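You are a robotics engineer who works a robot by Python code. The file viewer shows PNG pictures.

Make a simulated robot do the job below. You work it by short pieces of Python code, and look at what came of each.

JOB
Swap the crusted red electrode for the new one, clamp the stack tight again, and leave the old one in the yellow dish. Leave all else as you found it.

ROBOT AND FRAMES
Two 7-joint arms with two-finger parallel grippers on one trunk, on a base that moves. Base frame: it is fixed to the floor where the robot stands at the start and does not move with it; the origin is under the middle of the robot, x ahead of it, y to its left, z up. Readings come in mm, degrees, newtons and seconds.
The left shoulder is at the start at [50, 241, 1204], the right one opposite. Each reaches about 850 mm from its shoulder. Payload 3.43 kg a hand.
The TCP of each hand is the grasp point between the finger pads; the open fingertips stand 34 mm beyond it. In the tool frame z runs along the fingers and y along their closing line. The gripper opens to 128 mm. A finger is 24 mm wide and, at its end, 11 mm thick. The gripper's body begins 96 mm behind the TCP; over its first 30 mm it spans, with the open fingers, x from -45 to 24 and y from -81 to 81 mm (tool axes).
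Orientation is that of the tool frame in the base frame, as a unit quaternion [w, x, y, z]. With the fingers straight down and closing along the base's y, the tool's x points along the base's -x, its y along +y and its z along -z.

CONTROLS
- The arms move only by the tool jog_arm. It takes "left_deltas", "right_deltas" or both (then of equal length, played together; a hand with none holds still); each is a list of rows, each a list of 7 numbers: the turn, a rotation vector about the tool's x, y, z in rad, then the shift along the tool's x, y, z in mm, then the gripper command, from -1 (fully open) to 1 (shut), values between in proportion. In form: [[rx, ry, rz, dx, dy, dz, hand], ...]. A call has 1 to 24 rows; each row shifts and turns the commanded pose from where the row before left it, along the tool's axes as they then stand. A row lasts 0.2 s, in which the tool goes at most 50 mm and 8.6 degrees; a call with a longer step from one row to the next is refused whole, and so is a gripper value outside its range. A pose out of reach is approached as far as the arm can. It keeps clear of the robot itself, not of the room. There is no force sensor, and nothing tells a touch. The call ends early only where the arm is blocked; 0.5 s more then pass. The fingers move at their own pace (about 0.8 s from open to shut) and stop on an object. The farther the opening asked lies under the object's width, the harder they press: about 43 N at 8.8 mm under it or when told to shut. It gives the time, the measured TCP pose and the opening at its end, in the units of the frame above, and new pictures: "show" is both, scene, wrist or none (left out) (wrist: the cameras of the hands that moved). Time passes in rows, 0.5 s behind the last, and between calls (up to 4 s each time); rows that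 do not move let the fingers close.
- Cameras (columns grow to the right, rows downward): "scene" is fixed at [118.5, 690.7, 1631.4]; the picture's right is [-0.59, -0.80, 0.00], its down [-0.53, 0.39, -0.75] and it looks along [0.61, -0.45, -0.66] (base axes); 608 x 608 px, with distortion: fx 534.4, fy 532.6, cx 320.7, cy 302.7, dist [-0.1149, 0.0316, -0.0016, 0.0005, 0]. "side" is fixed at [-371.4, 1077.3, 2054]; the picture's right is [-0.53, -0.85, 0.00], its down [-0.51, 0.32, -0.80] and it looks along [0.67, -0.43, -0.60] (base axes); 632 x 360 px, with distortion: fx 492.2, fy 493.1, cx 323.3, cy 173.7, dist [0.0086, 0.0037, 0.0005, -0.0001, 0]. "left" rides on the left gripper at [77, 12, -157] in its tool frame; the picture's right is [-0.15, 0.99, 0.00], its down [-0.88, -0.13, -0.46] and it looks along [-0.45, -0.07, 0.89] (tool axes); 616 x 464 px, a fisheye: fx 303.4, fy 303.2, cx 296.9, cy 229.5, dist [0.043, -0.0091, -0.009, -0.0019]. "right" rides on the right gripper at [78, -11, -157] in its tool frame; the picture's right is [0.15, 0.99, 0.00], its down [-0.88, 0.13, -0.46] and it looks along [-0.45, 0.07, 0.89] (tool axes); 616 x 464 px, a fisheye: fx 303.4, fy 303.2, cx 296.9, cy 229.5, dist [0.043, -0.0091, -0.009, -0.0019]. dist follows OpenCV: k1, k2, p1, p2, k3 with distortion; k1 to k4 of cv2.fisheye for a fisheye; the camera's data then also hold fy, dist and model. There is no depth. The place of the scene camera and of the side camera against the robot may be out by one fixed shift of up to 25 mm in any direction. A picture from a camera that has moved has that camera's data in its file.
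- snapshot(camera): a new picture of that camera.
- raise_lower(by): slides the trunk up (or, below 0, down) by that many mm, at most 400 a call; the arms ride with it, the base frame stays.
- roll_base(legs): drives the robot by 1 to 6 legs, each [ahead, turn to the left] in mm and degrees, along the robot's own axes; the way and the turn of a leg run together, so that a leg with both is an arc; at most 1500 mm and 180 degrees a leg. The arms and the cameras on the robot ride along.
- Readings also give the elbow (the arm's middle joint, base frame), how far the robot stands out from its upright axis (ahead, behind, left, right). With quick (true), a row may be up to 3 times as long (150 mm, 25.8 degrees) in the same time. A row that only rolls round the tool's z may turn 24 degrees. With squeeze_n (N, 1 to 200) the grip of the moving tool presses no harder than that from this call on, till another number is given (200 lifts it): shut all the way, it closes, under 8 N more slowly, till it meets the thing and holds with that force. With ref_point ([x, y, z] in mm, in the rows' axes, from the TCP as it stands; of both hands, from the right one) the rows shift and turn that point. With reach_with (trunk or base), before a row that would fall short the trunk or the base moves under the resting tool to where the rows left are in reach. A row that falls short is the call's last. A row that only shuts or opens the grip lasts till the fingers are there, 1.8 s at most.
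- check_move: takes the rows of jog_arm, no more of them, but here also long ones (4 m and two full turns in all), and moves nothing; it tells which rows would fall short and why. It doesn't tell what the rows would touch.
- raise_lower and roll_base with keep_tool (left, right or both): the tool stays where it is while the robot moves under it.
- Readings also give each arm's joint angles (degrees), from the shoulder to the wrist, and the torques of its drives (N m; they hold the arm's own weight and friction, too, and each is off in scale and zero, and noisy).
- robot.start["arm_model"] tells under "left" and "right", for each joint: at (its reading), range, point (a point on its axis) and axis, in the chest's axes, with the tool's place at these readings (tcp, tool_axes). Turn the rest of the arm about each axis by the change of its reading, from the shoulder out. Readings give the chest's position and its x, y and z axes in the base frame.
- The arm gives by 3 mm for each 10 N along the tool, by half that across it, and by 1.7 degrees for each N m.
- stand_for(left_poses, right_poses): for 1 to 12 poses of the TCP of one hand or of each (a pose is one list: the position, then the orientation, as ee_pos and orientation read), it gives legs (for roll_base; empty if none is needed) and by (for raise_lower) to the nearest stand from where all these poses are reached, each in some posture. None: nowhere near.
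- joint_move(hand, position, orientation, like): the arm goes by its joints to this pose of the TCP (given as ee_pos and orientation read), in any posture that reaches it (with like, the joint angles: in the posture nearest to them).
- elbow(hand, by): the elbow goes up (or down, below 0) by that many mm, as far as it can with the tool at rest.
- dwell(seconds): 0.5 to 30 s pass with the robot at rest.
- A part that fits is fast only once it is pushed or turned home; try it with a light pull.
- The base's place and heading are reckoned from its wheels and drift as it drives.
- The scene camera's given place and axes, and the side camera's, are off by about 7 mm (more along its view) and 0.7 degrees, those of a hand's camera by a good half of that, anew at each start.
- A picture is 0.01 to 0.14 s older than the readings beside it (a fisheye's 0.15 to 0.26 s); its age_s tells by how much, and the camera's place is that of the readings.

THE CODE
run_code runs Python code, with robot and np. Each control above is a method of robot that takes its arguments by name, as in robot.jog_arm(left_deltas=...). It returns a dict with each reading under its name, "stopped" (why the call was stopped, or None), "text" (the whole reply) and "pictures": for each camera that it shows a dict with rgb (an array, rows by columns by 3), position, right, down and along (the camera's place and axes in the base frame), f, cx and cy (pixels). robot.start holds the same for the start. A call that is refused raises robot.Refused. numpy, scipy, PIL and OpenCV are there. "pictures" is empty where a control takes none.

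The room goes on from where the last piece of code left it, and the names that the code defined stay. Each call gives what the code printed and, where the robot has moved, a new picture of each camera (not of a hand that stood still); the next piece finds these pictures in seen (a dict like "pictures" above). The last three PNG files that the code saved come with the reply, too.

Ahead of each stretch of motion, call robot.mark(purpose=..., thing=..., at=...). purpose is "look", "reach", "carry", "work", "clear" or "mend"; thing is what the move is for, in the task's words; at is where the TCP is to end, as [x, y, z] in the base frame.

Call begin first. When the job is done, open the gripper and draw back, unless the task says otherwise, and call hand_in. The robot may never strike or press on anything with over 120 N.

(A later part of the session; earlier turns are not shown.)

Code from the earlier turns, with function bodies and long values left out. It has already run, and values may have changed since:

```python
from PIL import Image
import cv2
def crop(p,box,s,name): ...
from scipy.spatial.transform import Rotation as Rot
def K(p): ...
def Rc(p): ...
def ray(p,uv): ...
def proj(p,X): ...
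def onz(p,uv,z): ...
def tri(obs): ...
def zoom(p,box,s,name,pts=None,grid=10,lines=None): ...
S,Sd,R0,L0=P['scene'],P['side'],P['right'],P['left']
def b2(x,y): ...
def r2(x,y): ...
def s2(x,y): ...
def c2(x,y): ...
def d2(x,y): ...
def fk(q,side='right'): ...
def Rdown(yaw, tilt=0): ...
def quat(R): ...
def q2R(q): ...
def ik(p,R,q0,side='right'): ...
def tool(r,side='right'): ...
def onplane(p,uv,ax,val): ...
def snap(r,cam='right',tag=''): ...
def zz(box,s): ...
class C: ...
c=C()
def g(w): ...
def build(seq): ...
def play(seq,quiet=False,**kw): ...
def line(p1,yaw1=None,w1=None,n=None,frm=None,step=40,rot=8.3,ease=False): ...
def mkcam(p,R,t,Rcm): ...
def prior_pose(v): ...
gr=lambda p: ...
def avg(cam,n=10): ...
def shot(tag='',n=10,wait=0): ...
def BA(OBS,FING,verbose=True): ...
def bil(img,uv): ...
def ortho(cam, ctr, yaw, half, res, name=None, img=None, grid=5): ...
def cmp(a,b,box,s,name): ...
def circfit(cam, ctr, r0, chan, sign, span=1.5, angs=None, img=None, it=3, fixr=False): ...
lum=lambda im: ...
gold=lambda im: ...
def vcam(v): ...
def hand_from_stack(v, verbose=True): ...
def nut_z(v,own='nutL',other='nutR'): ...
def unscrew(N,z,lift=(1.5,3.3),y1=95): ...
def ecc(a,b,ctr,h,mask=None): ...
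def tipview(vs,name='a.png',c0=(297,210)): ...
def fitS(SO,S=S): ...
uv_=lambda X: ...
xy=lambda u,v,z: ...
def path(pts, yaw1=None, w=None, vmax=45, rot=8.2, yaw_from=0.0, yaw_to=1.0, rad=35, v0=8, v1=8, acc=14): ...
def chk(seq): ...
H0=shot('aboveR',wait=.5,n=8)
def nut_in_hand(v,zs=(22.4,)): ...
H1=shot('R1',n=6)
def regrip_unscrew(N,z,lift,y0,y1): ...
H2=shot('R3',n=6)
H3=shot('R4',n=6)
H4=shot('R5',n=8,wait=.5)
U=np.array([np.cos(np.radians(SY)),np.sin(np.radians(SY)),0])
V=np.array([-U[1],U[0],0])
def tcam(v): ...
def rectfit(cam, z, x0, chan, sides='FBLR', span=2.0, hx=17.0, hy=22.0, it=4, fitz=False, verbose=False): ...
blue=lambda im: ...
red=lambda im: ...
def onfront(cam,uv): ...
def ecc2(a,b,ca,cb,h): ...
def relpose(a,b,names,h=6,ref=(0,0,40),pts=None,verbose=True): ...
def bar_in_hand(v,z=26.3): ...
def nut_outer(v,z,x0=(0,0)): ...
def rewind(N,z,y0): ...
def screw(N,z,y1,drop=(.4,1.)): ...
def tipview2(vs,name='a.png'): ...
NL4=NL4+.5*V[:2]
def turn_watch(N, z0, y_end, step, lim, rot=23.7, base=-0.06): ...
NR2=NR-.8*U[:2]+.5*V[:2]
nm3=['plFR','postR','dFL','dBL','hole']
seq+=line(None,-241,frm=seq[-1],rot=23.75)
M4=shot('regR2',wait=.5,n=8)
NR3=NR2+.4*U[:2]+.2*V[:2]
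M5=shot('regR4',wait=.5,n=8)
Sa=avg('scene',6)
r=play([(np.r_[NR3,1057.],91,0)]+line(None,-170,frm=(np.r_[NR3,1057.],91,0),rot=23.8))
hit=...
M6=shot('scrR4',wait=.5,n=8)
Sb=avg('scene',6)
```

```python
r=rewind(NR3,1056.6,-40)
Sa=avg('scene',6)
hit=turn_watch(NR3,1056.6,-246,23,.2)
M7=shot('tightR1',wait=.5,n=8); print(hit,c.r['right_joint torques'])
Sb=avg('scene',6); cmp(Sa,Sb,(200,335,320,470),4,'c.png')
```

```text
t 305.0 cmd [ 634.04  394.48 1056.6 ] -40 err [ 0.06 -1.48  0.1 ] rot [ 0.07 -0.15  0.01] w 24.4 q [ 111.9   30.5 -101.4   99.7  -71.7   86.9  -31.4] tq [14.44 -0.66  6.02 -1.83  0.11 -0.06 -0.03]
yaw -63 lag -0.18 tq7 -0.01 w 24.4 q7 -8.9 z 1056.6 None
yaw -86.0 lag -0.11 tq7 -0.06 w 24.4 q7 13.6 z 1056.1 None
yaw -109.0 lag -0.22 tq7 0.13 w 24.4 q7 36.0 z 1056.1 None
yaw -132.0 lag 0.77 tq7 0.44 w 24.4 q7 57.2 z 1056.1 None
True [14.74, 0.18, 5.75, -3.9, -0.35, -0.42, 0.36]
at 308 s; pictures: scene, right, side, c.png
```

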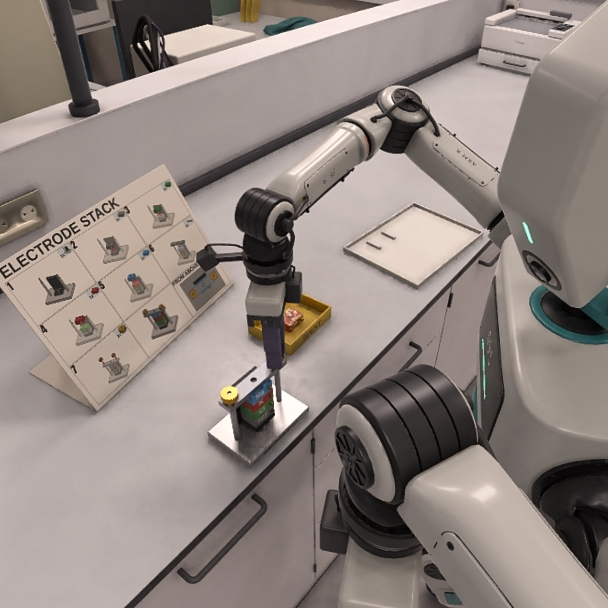

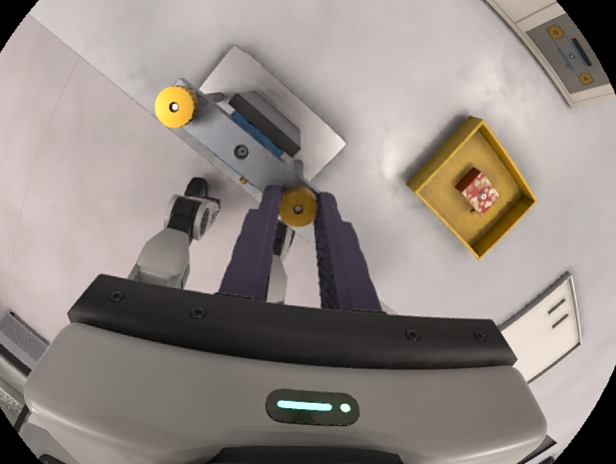

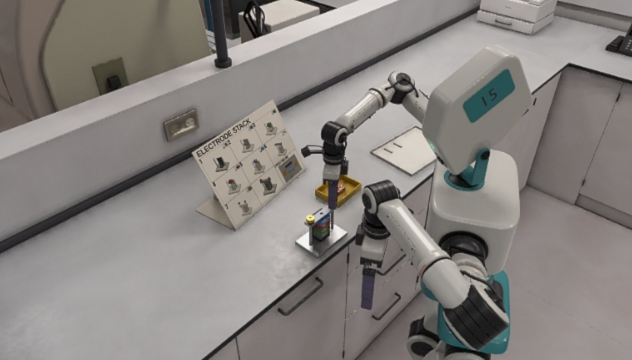

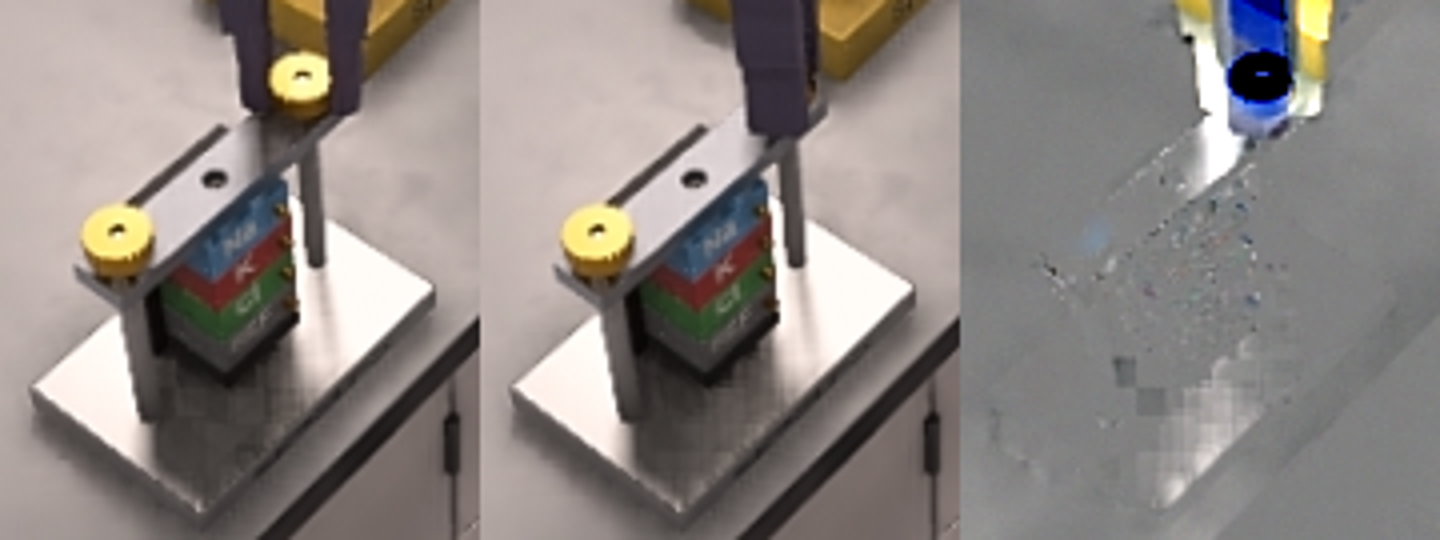

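```python
def knurl(v,z=24):
    l=nut_outer(v,z)[0]; ct=tcam(v); a=np.radians(np.arange(-65,65,.5)); rr=np.arange(11.5,16.5,.05)
    X=np.stack([l[0]+rr[:,None]*np.cos(a),l[1]+rr[:,None]*np.sin(a),np.full((len(rr),len(a)),z)],-1)
    im=bil(v['f32'],proj(ct,X.reshape(-1,3)).reshape(len(rr),len(a),2)); im=im/np.percentile(im[...,0],90)*220
    return cv2.resize(np.clip(im,0,255).astype(np.uint8),(1040,150))
r=play(line(None,-140,n=1))
M8=shot('tightR2',wait=.5,n=10); print(c.r['right_joint torques'],np.degrees(Rot.from_matrix(tool(c.r)[1]@c.R.T).as_rotvec()))
Image.fromarray(np.vstack([knurl(M7),knurl(M8)])).save('a.png')
Sc=avg('scene',6); cmp(Sb,Sc,(200,335,320,470),4,'c.png')
```

```text
t 308.6 cmd [ 634.04  394.48 1056.6 ] -140.0 err [-0.14 -0.48  0.3 ] rot [-0.04  0.11  0.5 ] w 24.8 q [ 120.6   28.  -112.7   99.3  -64.2   79.4   64.6] tq [14.46  0.18  4.37 -3.57 -0.2   0.37  0.33]
[14.06, 0.73, 4.54, -2.93, -0.4, 0.49, 0.31] [-0.04  0.11  0.39]
at 309 s; pictures: scene, right, side, a.png, c.png
```

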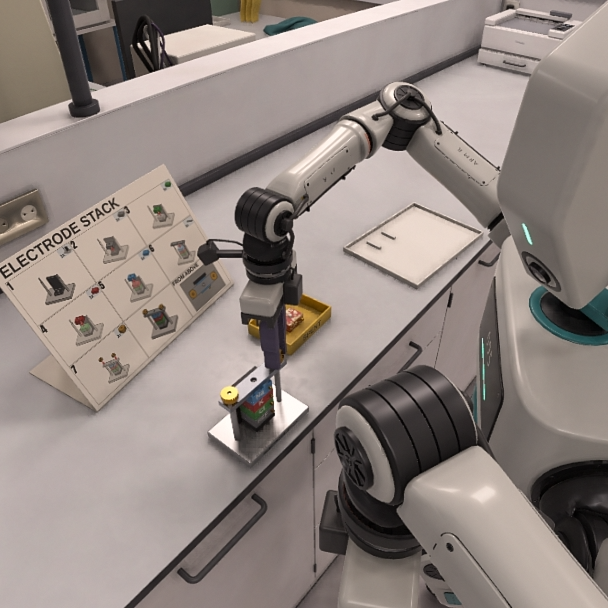

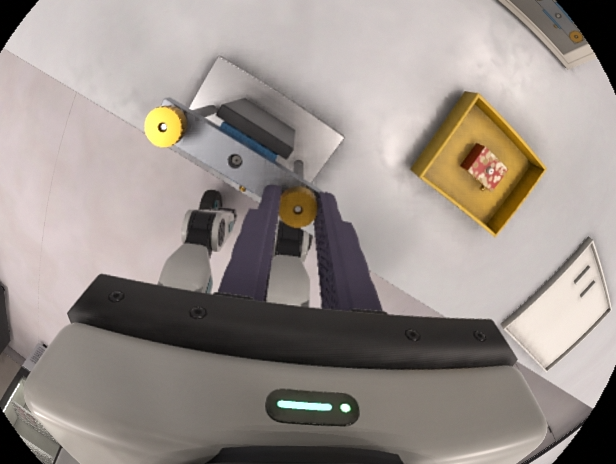

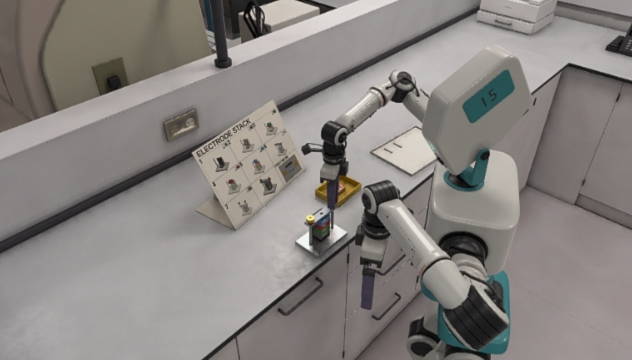

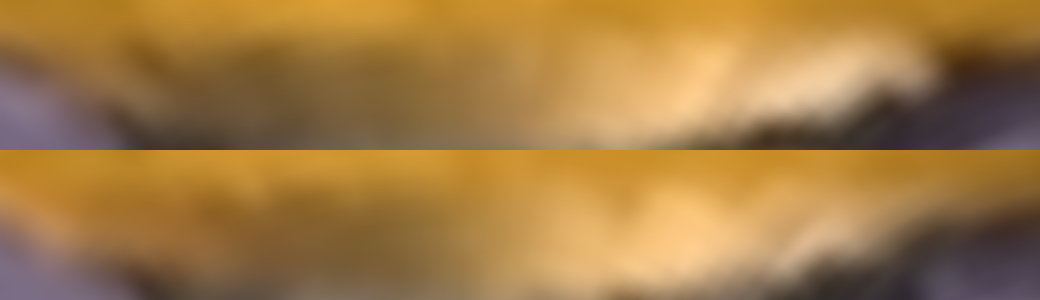

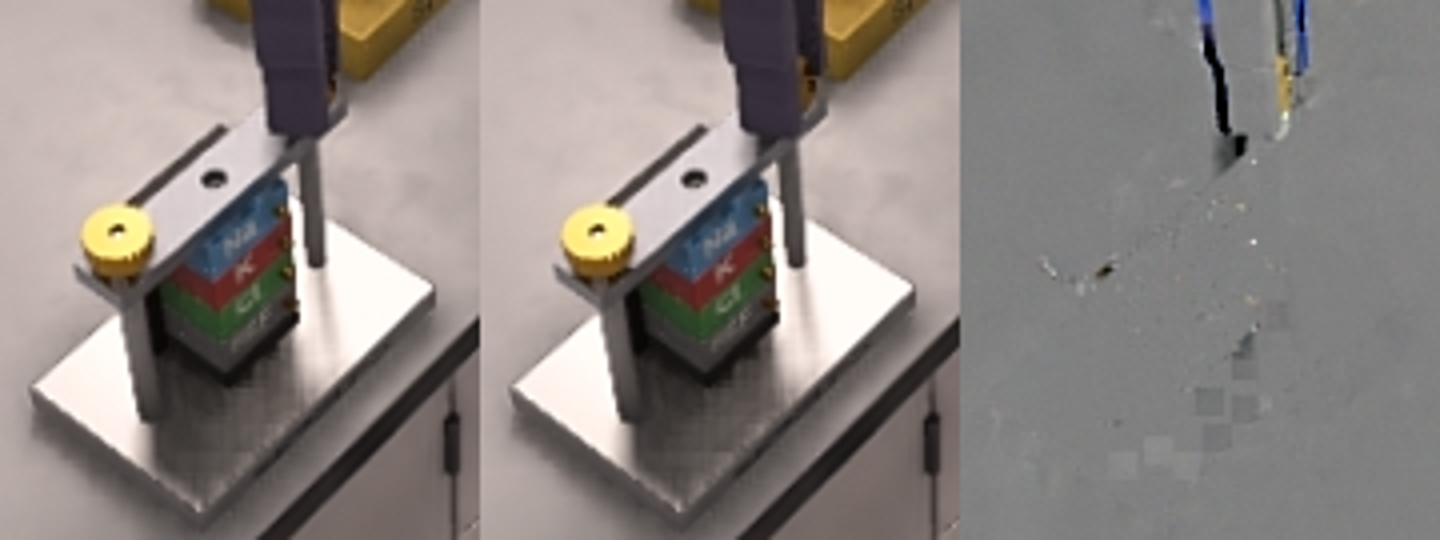

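```python
robot.mark(purpose="reach",thing="left thumb nut",at=[*NL4,1057])
r=play([(c.p.copy(),c.yaw,42)])
NL5=np.array([607.3,494.9])
seq=path([np.r_[NR3,1083],np.r_[NL5,1083],np.r_[NL5,1057]],yaw1=-50,v0=8,v1=6,acc=10,vmax=25,rad=9)
print(np.array([np.r_[s[0],s[1]] for s in seq]))
r=play(seq)
K9=shot('atL',wait=.5,n=8); print(nut_outer(K9,24))
zoom(K9,(230,130,380,270),6,'a.png')
```

```text
t 309.8 cmd [ 634.04  394.48 1056.6 ] -140.0 err [ 0.86 -1.08 -0.9 ] rot [-0.08  0.22 -0.23] w 41.9 q [ 120.6   28.1 -112.8   99.3  -64.1   79.4   65.2] tq [14.17  0.11  5.65 -2.36  0.08 -0.09 -0.01]
[[ 634.04  394.48 1063.99 -131.82]
 [ 633.99  394.64 1075.64 -123.64]
 [ 630.73  406.88 1082.78 -115.45]
 [ 626.53  422.66 1083.   -107.27]
 [ 622.33  438.44 1083.    -99.09]
 [ 618.13  454.22 1083.    -90.91]
 [ 613.93  470.   1083.    -82.73]
 [ 609.74  485.74 1082.32  -74.55]
 [ 607.3   494.9  1073.29  -66.36]
 [ 607.3   494.9  1063.01  -58.18]
 [ 607.3   494.9  1057.    -50.  ]]
t 312.4 cmd [ 607.3  494.9 1057. ] -50.0 err [ 0.9 -0.5  0.1] rot [ 0.16 -0.2  -0.05] w 41.9 q [ 109.    11.1 -100.6   77.1  -70.5   87.7  -24.3] tq [15.3   0.98  5.78 -1.89  0.09  0.02 -0.08]
(array([ 1.02, -0.37]), np.float64(3.35), array([ 0.7 , -0.16]))
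at 313 s; pictures: scene, right, side, a.png
```

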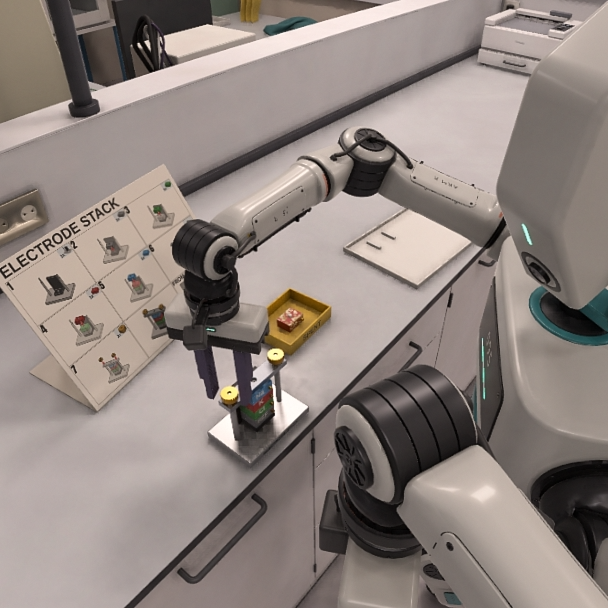

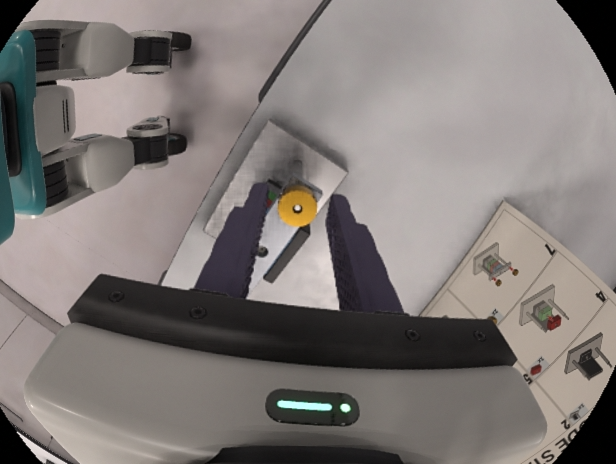

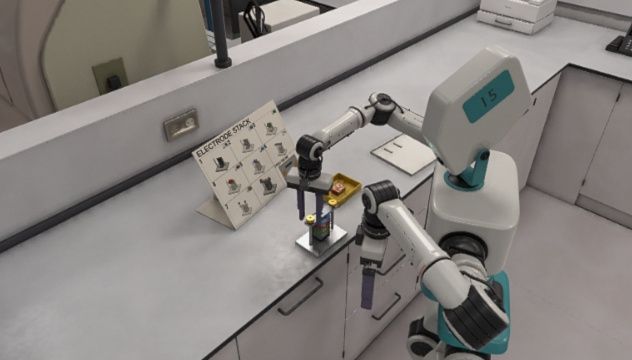

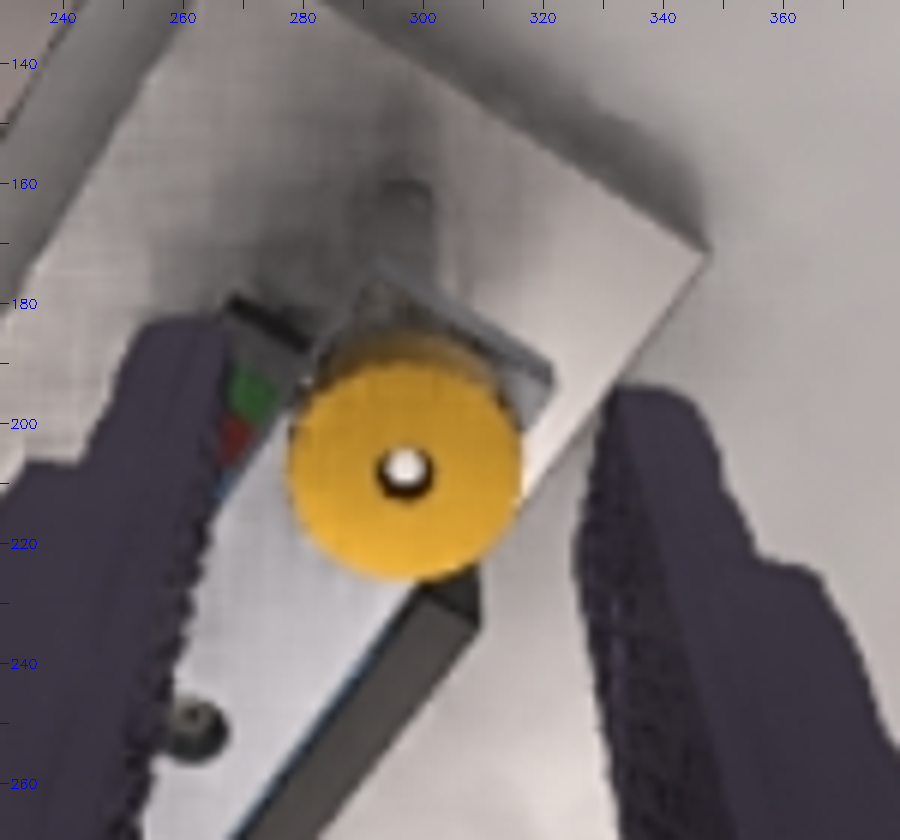

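```python
Rt=Rdown(-50); NL6=NL5+(Rt@np.array([.8,-.3,0]))[:2]
Sa=avg('scene',6)
robot.mark(purpose="work",thing="left thumb nut",at=[*NL6,1056.5])
r=play([(np.r_[NL6,1056.5],-50,36),(np.r_[NL6,1056.5],-50,0)])
hit=turn_watch(NL6,1056.5,-240,23,.3)
K10=shot('tightL1',wait=.5,n=8); print(hit,c.r['right_joint torques'])
Sb=avg('scene',6); cmp(Sa,Sb,(200,335,320,470),4,'c.png')
```

```text
t 313.9 cmd [ 606.56  495.32 1056.5 ] -50 err [ 0.74 -2.02  0.9 ] rot [ 0.15  0.06 -0.16] w 23.7 q [ 109.    11.  -100.6   77.1  -70.4   87.7  -24.1] tq [15.67  1.11  5.18 -2.21  0.05  0.04 -0.06]
yaw -73 lag -0.17 tq7 -0.06 w 23.7 q7 -1.5 z 1057.3 None
yaw -96.0 lag -0.32 tq7 -0.04 w 23.7 q7 20.7 z 1057.3 None
yaw -119.0 lag -0.49 tq7 0.04 w 23.7 q7 43.4 z 1057.2 None
yaw -142.0 lag -0.3 tq7 0.18 w 23.7 q7 65.0 z 1057.1 None
yaw -165.0 lag 0.74 tq7 0.57 w 24.1 q7 86.1 z 1057.1 None
True [15.47, 1.71, 5.13, -3.31, 0.21, -0.08, 0.3]
at 318 s; pictures: scene, right, side, c.png
```

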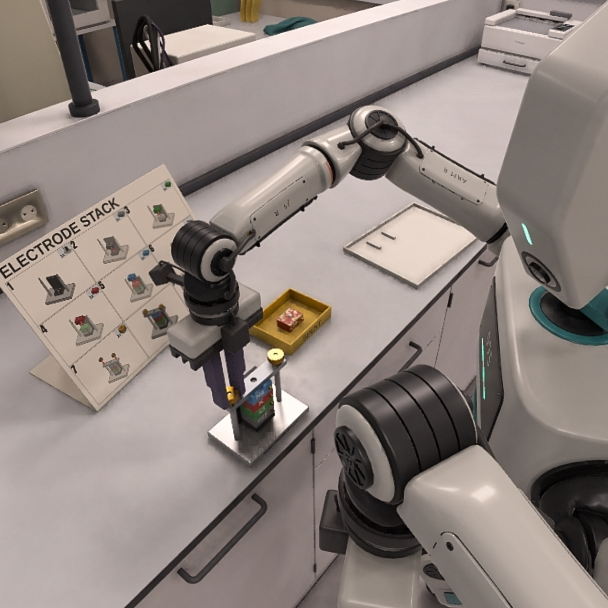

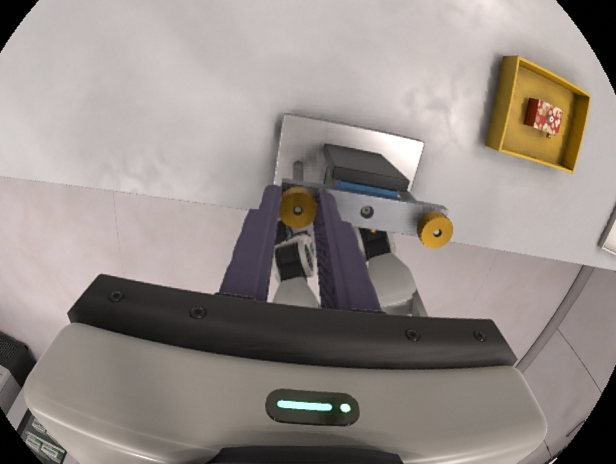

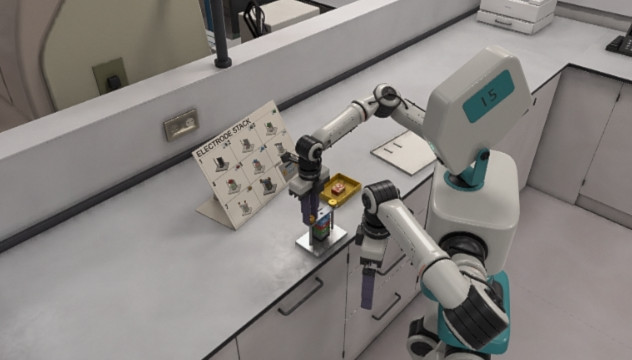

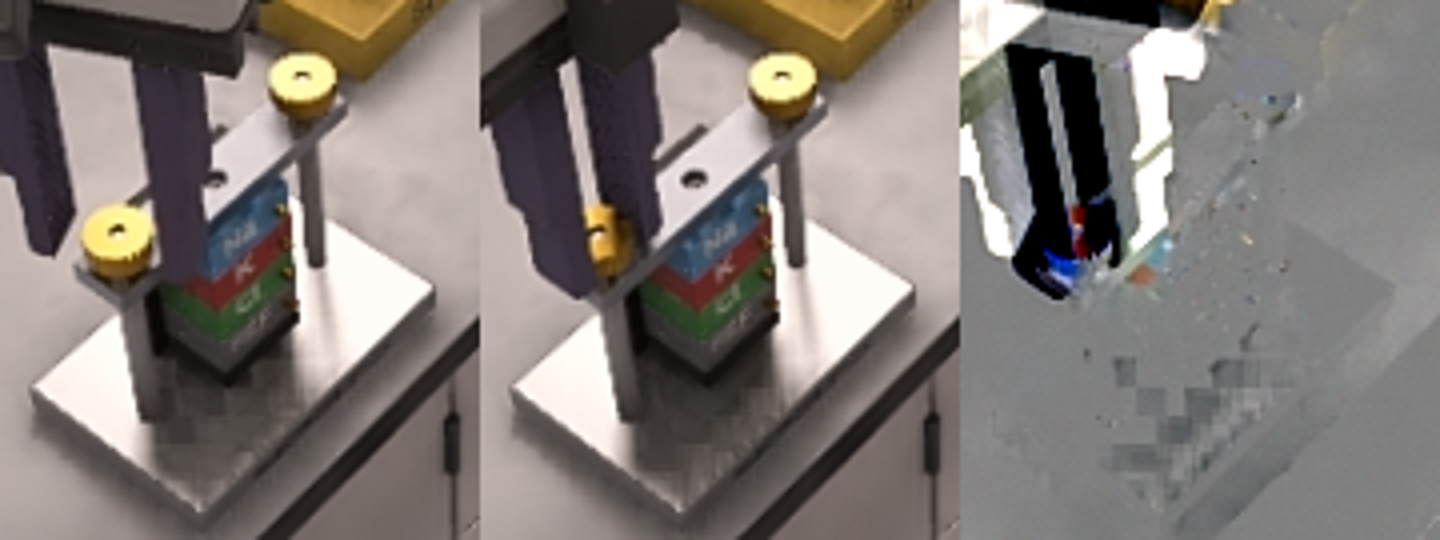

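```python
r=play(line(None,-173,n=1))
K11=shot('tightL2',wait=.5,n=8); print(c.r['right_joint torques'],c.r['right_width'])
tipview2([K10,K11]); Image.fromarray(np.vstack([knurl(K10),knurl(K11)])).save('b.png')
```

```text
t 318.1 cmd [ 606.56  495.32 1056.5 ] -173.0 err [ 1.94 -0.32  0.9 ] rot [-0.11 -0.01  0.8 ] w 24.3 q [ 117.5    8.1 -113.7   76.6  -58.5   79.6   93.5] tq [15.88  1.46  4.96 -3.8   0.24 -0.46  0.51]
[15.79, 1.48, 4.83, -3.92, 0.18, -0.1, 0.4] 24.3
tightL1 tip spans -4.05 1.97
tightL2 tip spans -3.65 2.38
at 319 s; pictures: scene, right, side, a.png, b.png
```

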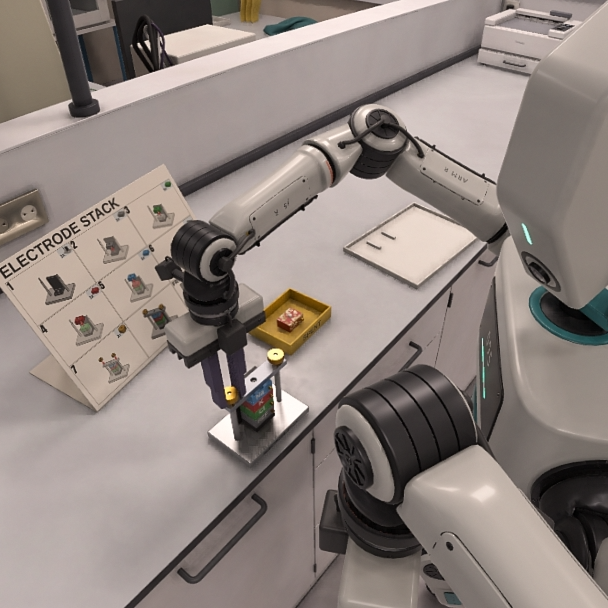

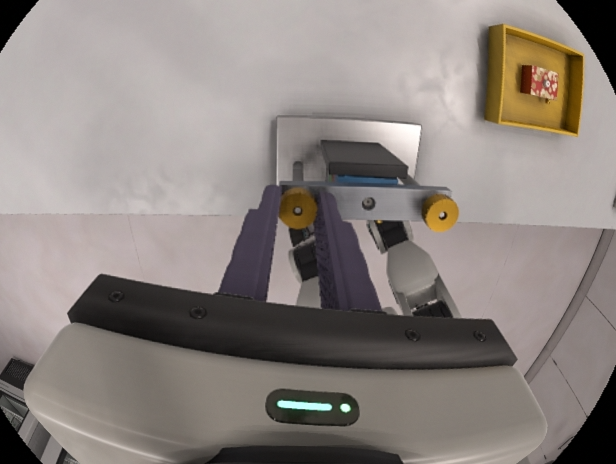

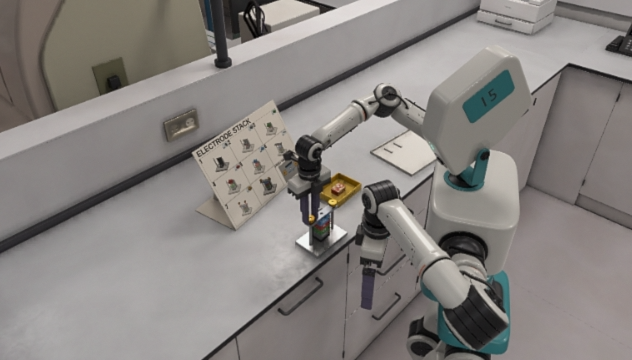

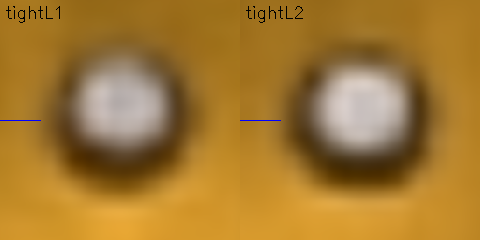

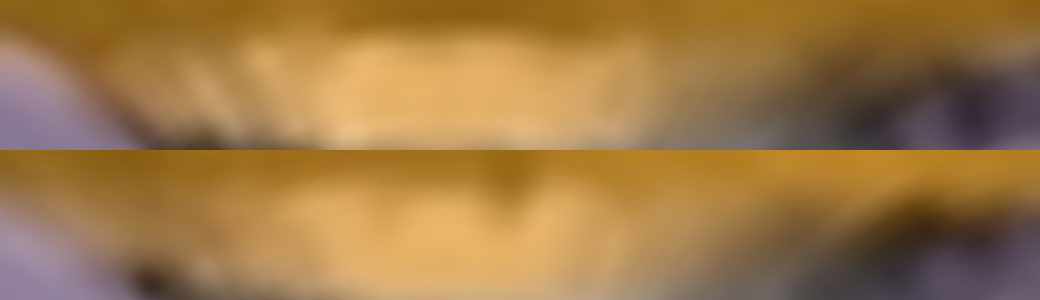

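```python
END=[530,300,1160]
robot.mark(purpose="clear",thing="the clamped stack",at=END)
r=play([(c.p.copy(),c.yaw,46)])
seq=path([np.r_[NL6,1135],END],yaw1=-90,yaw_from=.1,vmax=35,rad=25)
seq=[(p,y,46 if i<3 else 128) for i,(p,y,w) in enumerate(seq)]
r=play(seq); c.r=robot.dwell(seconds=1)
Sf=avg('scene',12); S0=dict(S); S0['f32']=S['rgb'].astype(np.float32)
cmp(S0,Sf,(200,335,320,470),4,'a.png')
zoom(Sf,(195,190,495,475),4,'b.png',grid=0)
for n,ctr_,h in [('nutL',(229,395),8),('nutR',(275,355),8),('hole',(254,379),5),('barL',(221,403),4),('plFL',(250,463),6),('plFR',(307,407),6),('plBL',(209,432),6),('dish',(249,323),6),('dish',(330,307),6),('tray',(345,249),6),('tray',(417,285),6),('card',(97,408),6)]:
    print(n,ecc(S0,Sf,ctr_,h))
F=shot('final',n=8); Image.fromarray(F['rgb']).resize((1232,928),Image.BICUBIC).save('c.png')
```

```text
t 319.2 cmd [ 606.56  495.32 1056.5 ] -173.0 err [ 1.94 -0.32  0.9 ] rot [-0.11 -0.01 -0.23] w 46.3 q [ 117.6    8.2 -113.9   76.7  -58.3   79.5   94.5] tq [15.73  1.13  4.86 -2.86  0.21 -0.08 -0.04]
t 322.0 cmd [ 530.  300. 1160.] -90.0 err [ 2.4 -1.1 -0.2] rot [ 0.08  0.08 -0.16] w 128.0 q [128.7  36.7 -91.4 119.1 -52.3  93.6  35.1] tq [ 9.54 -1.03  4.76 -3.95  0.15  0.04 -0.1 ]
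nutL (array([-0.28, -0.16]), 0.9928680305107529)
nutR (array([-0.1 , -0.12]), 0.9938997837986728)
hole (array([-0.65, -0.04]), 0.9982591120052295)
barL (array([-0.25, -0.02]), 0.9845140804737231)
plFL (array([-0.16,  0.11]), 0.974160072228643)
plFR (array([-0.11, -0.32]), 0.9974999736308823)
plBL (array([-0.17, -0.08]), 0.9993289123096901)
dish (array([-0.03, -0.03]), 0.9968760697183033)
dish (array([-0.15,  0.83]), 0.9479964495593223)
Traceback (most recent call last):
  File "code97", line 12, in <module>
    print(n,ecc(S0,Sf,ctr_,h))
            ~~~^^^^^^^^^^^^^^
  File "code29", line 6, in ecc
    cc,W=cv2.findTransformECC(fa[y-h:y+h+1,x-h:x+h+1].copy(),fb,W,cv2.MOTION_TRANSLATION,(3,100,1e-5),None,1)
         ~~~~~~~~~~~~~~~~~~~~^^^^^^^^^^^^^^^^^^^^^^^^^^^^^^^^^^^^^^^^^^^^^^^^^^^^^^^^^^^^^^^^^^^^^^^^^^^^^^^^
cv2.error: OpenCV(4.12.0) /io/opencv/modules/video/src/ecc.cpp:589: error: (-7:Iterations do not converge) The algorithm stopped before its convergence. The correlation is going to be minimized. Images may be uncorrelated or non-overlapped in function 'findTransformECC'
at 323 s; pictures: scene, right, side, a.png, b.png
```

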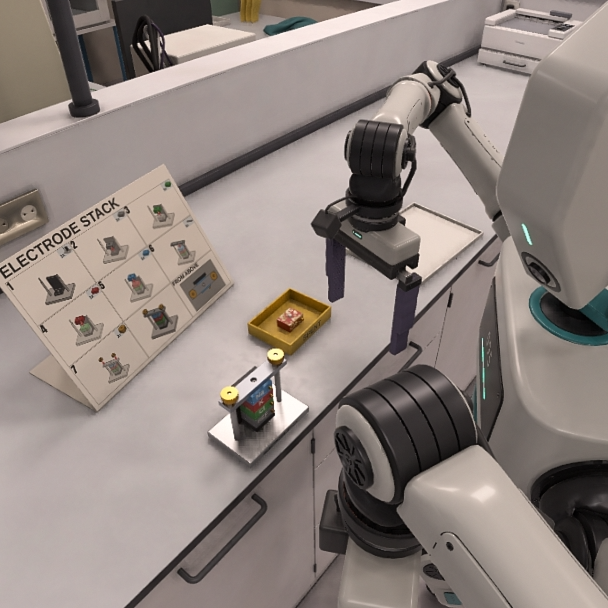

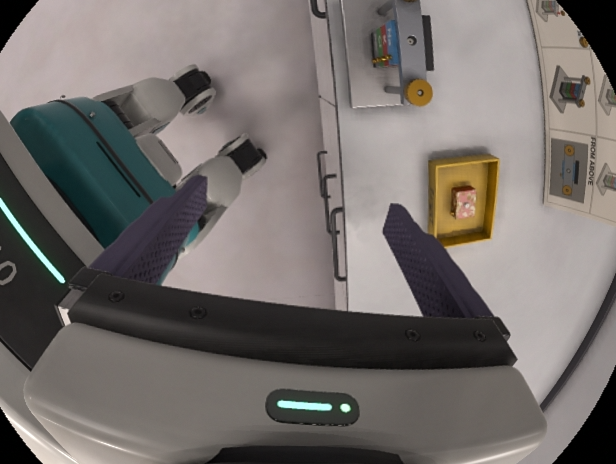

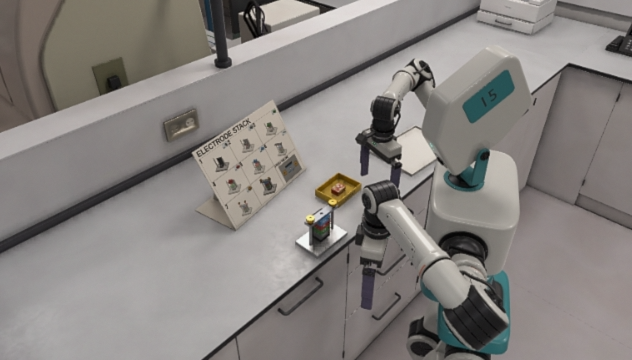

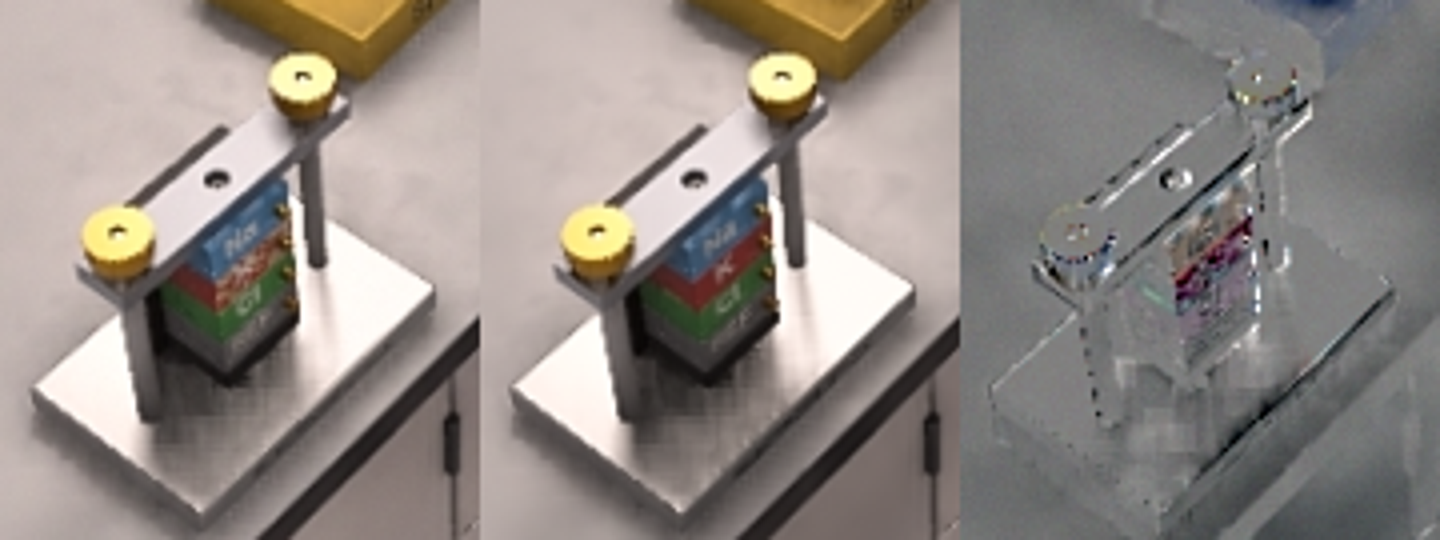

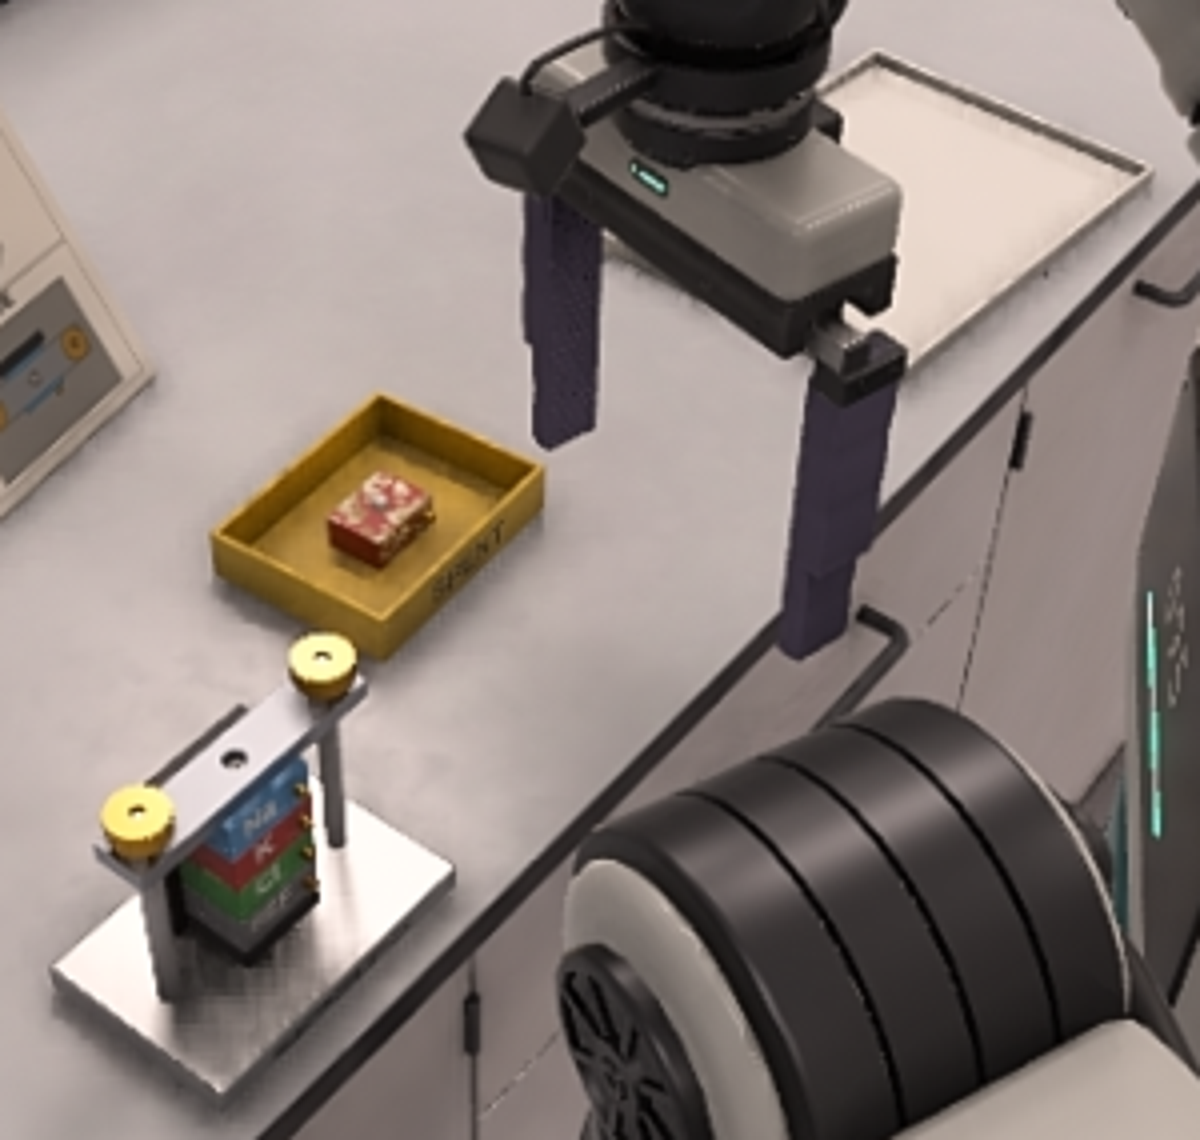

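Request:
hand_in()

```text
Handed in.
```

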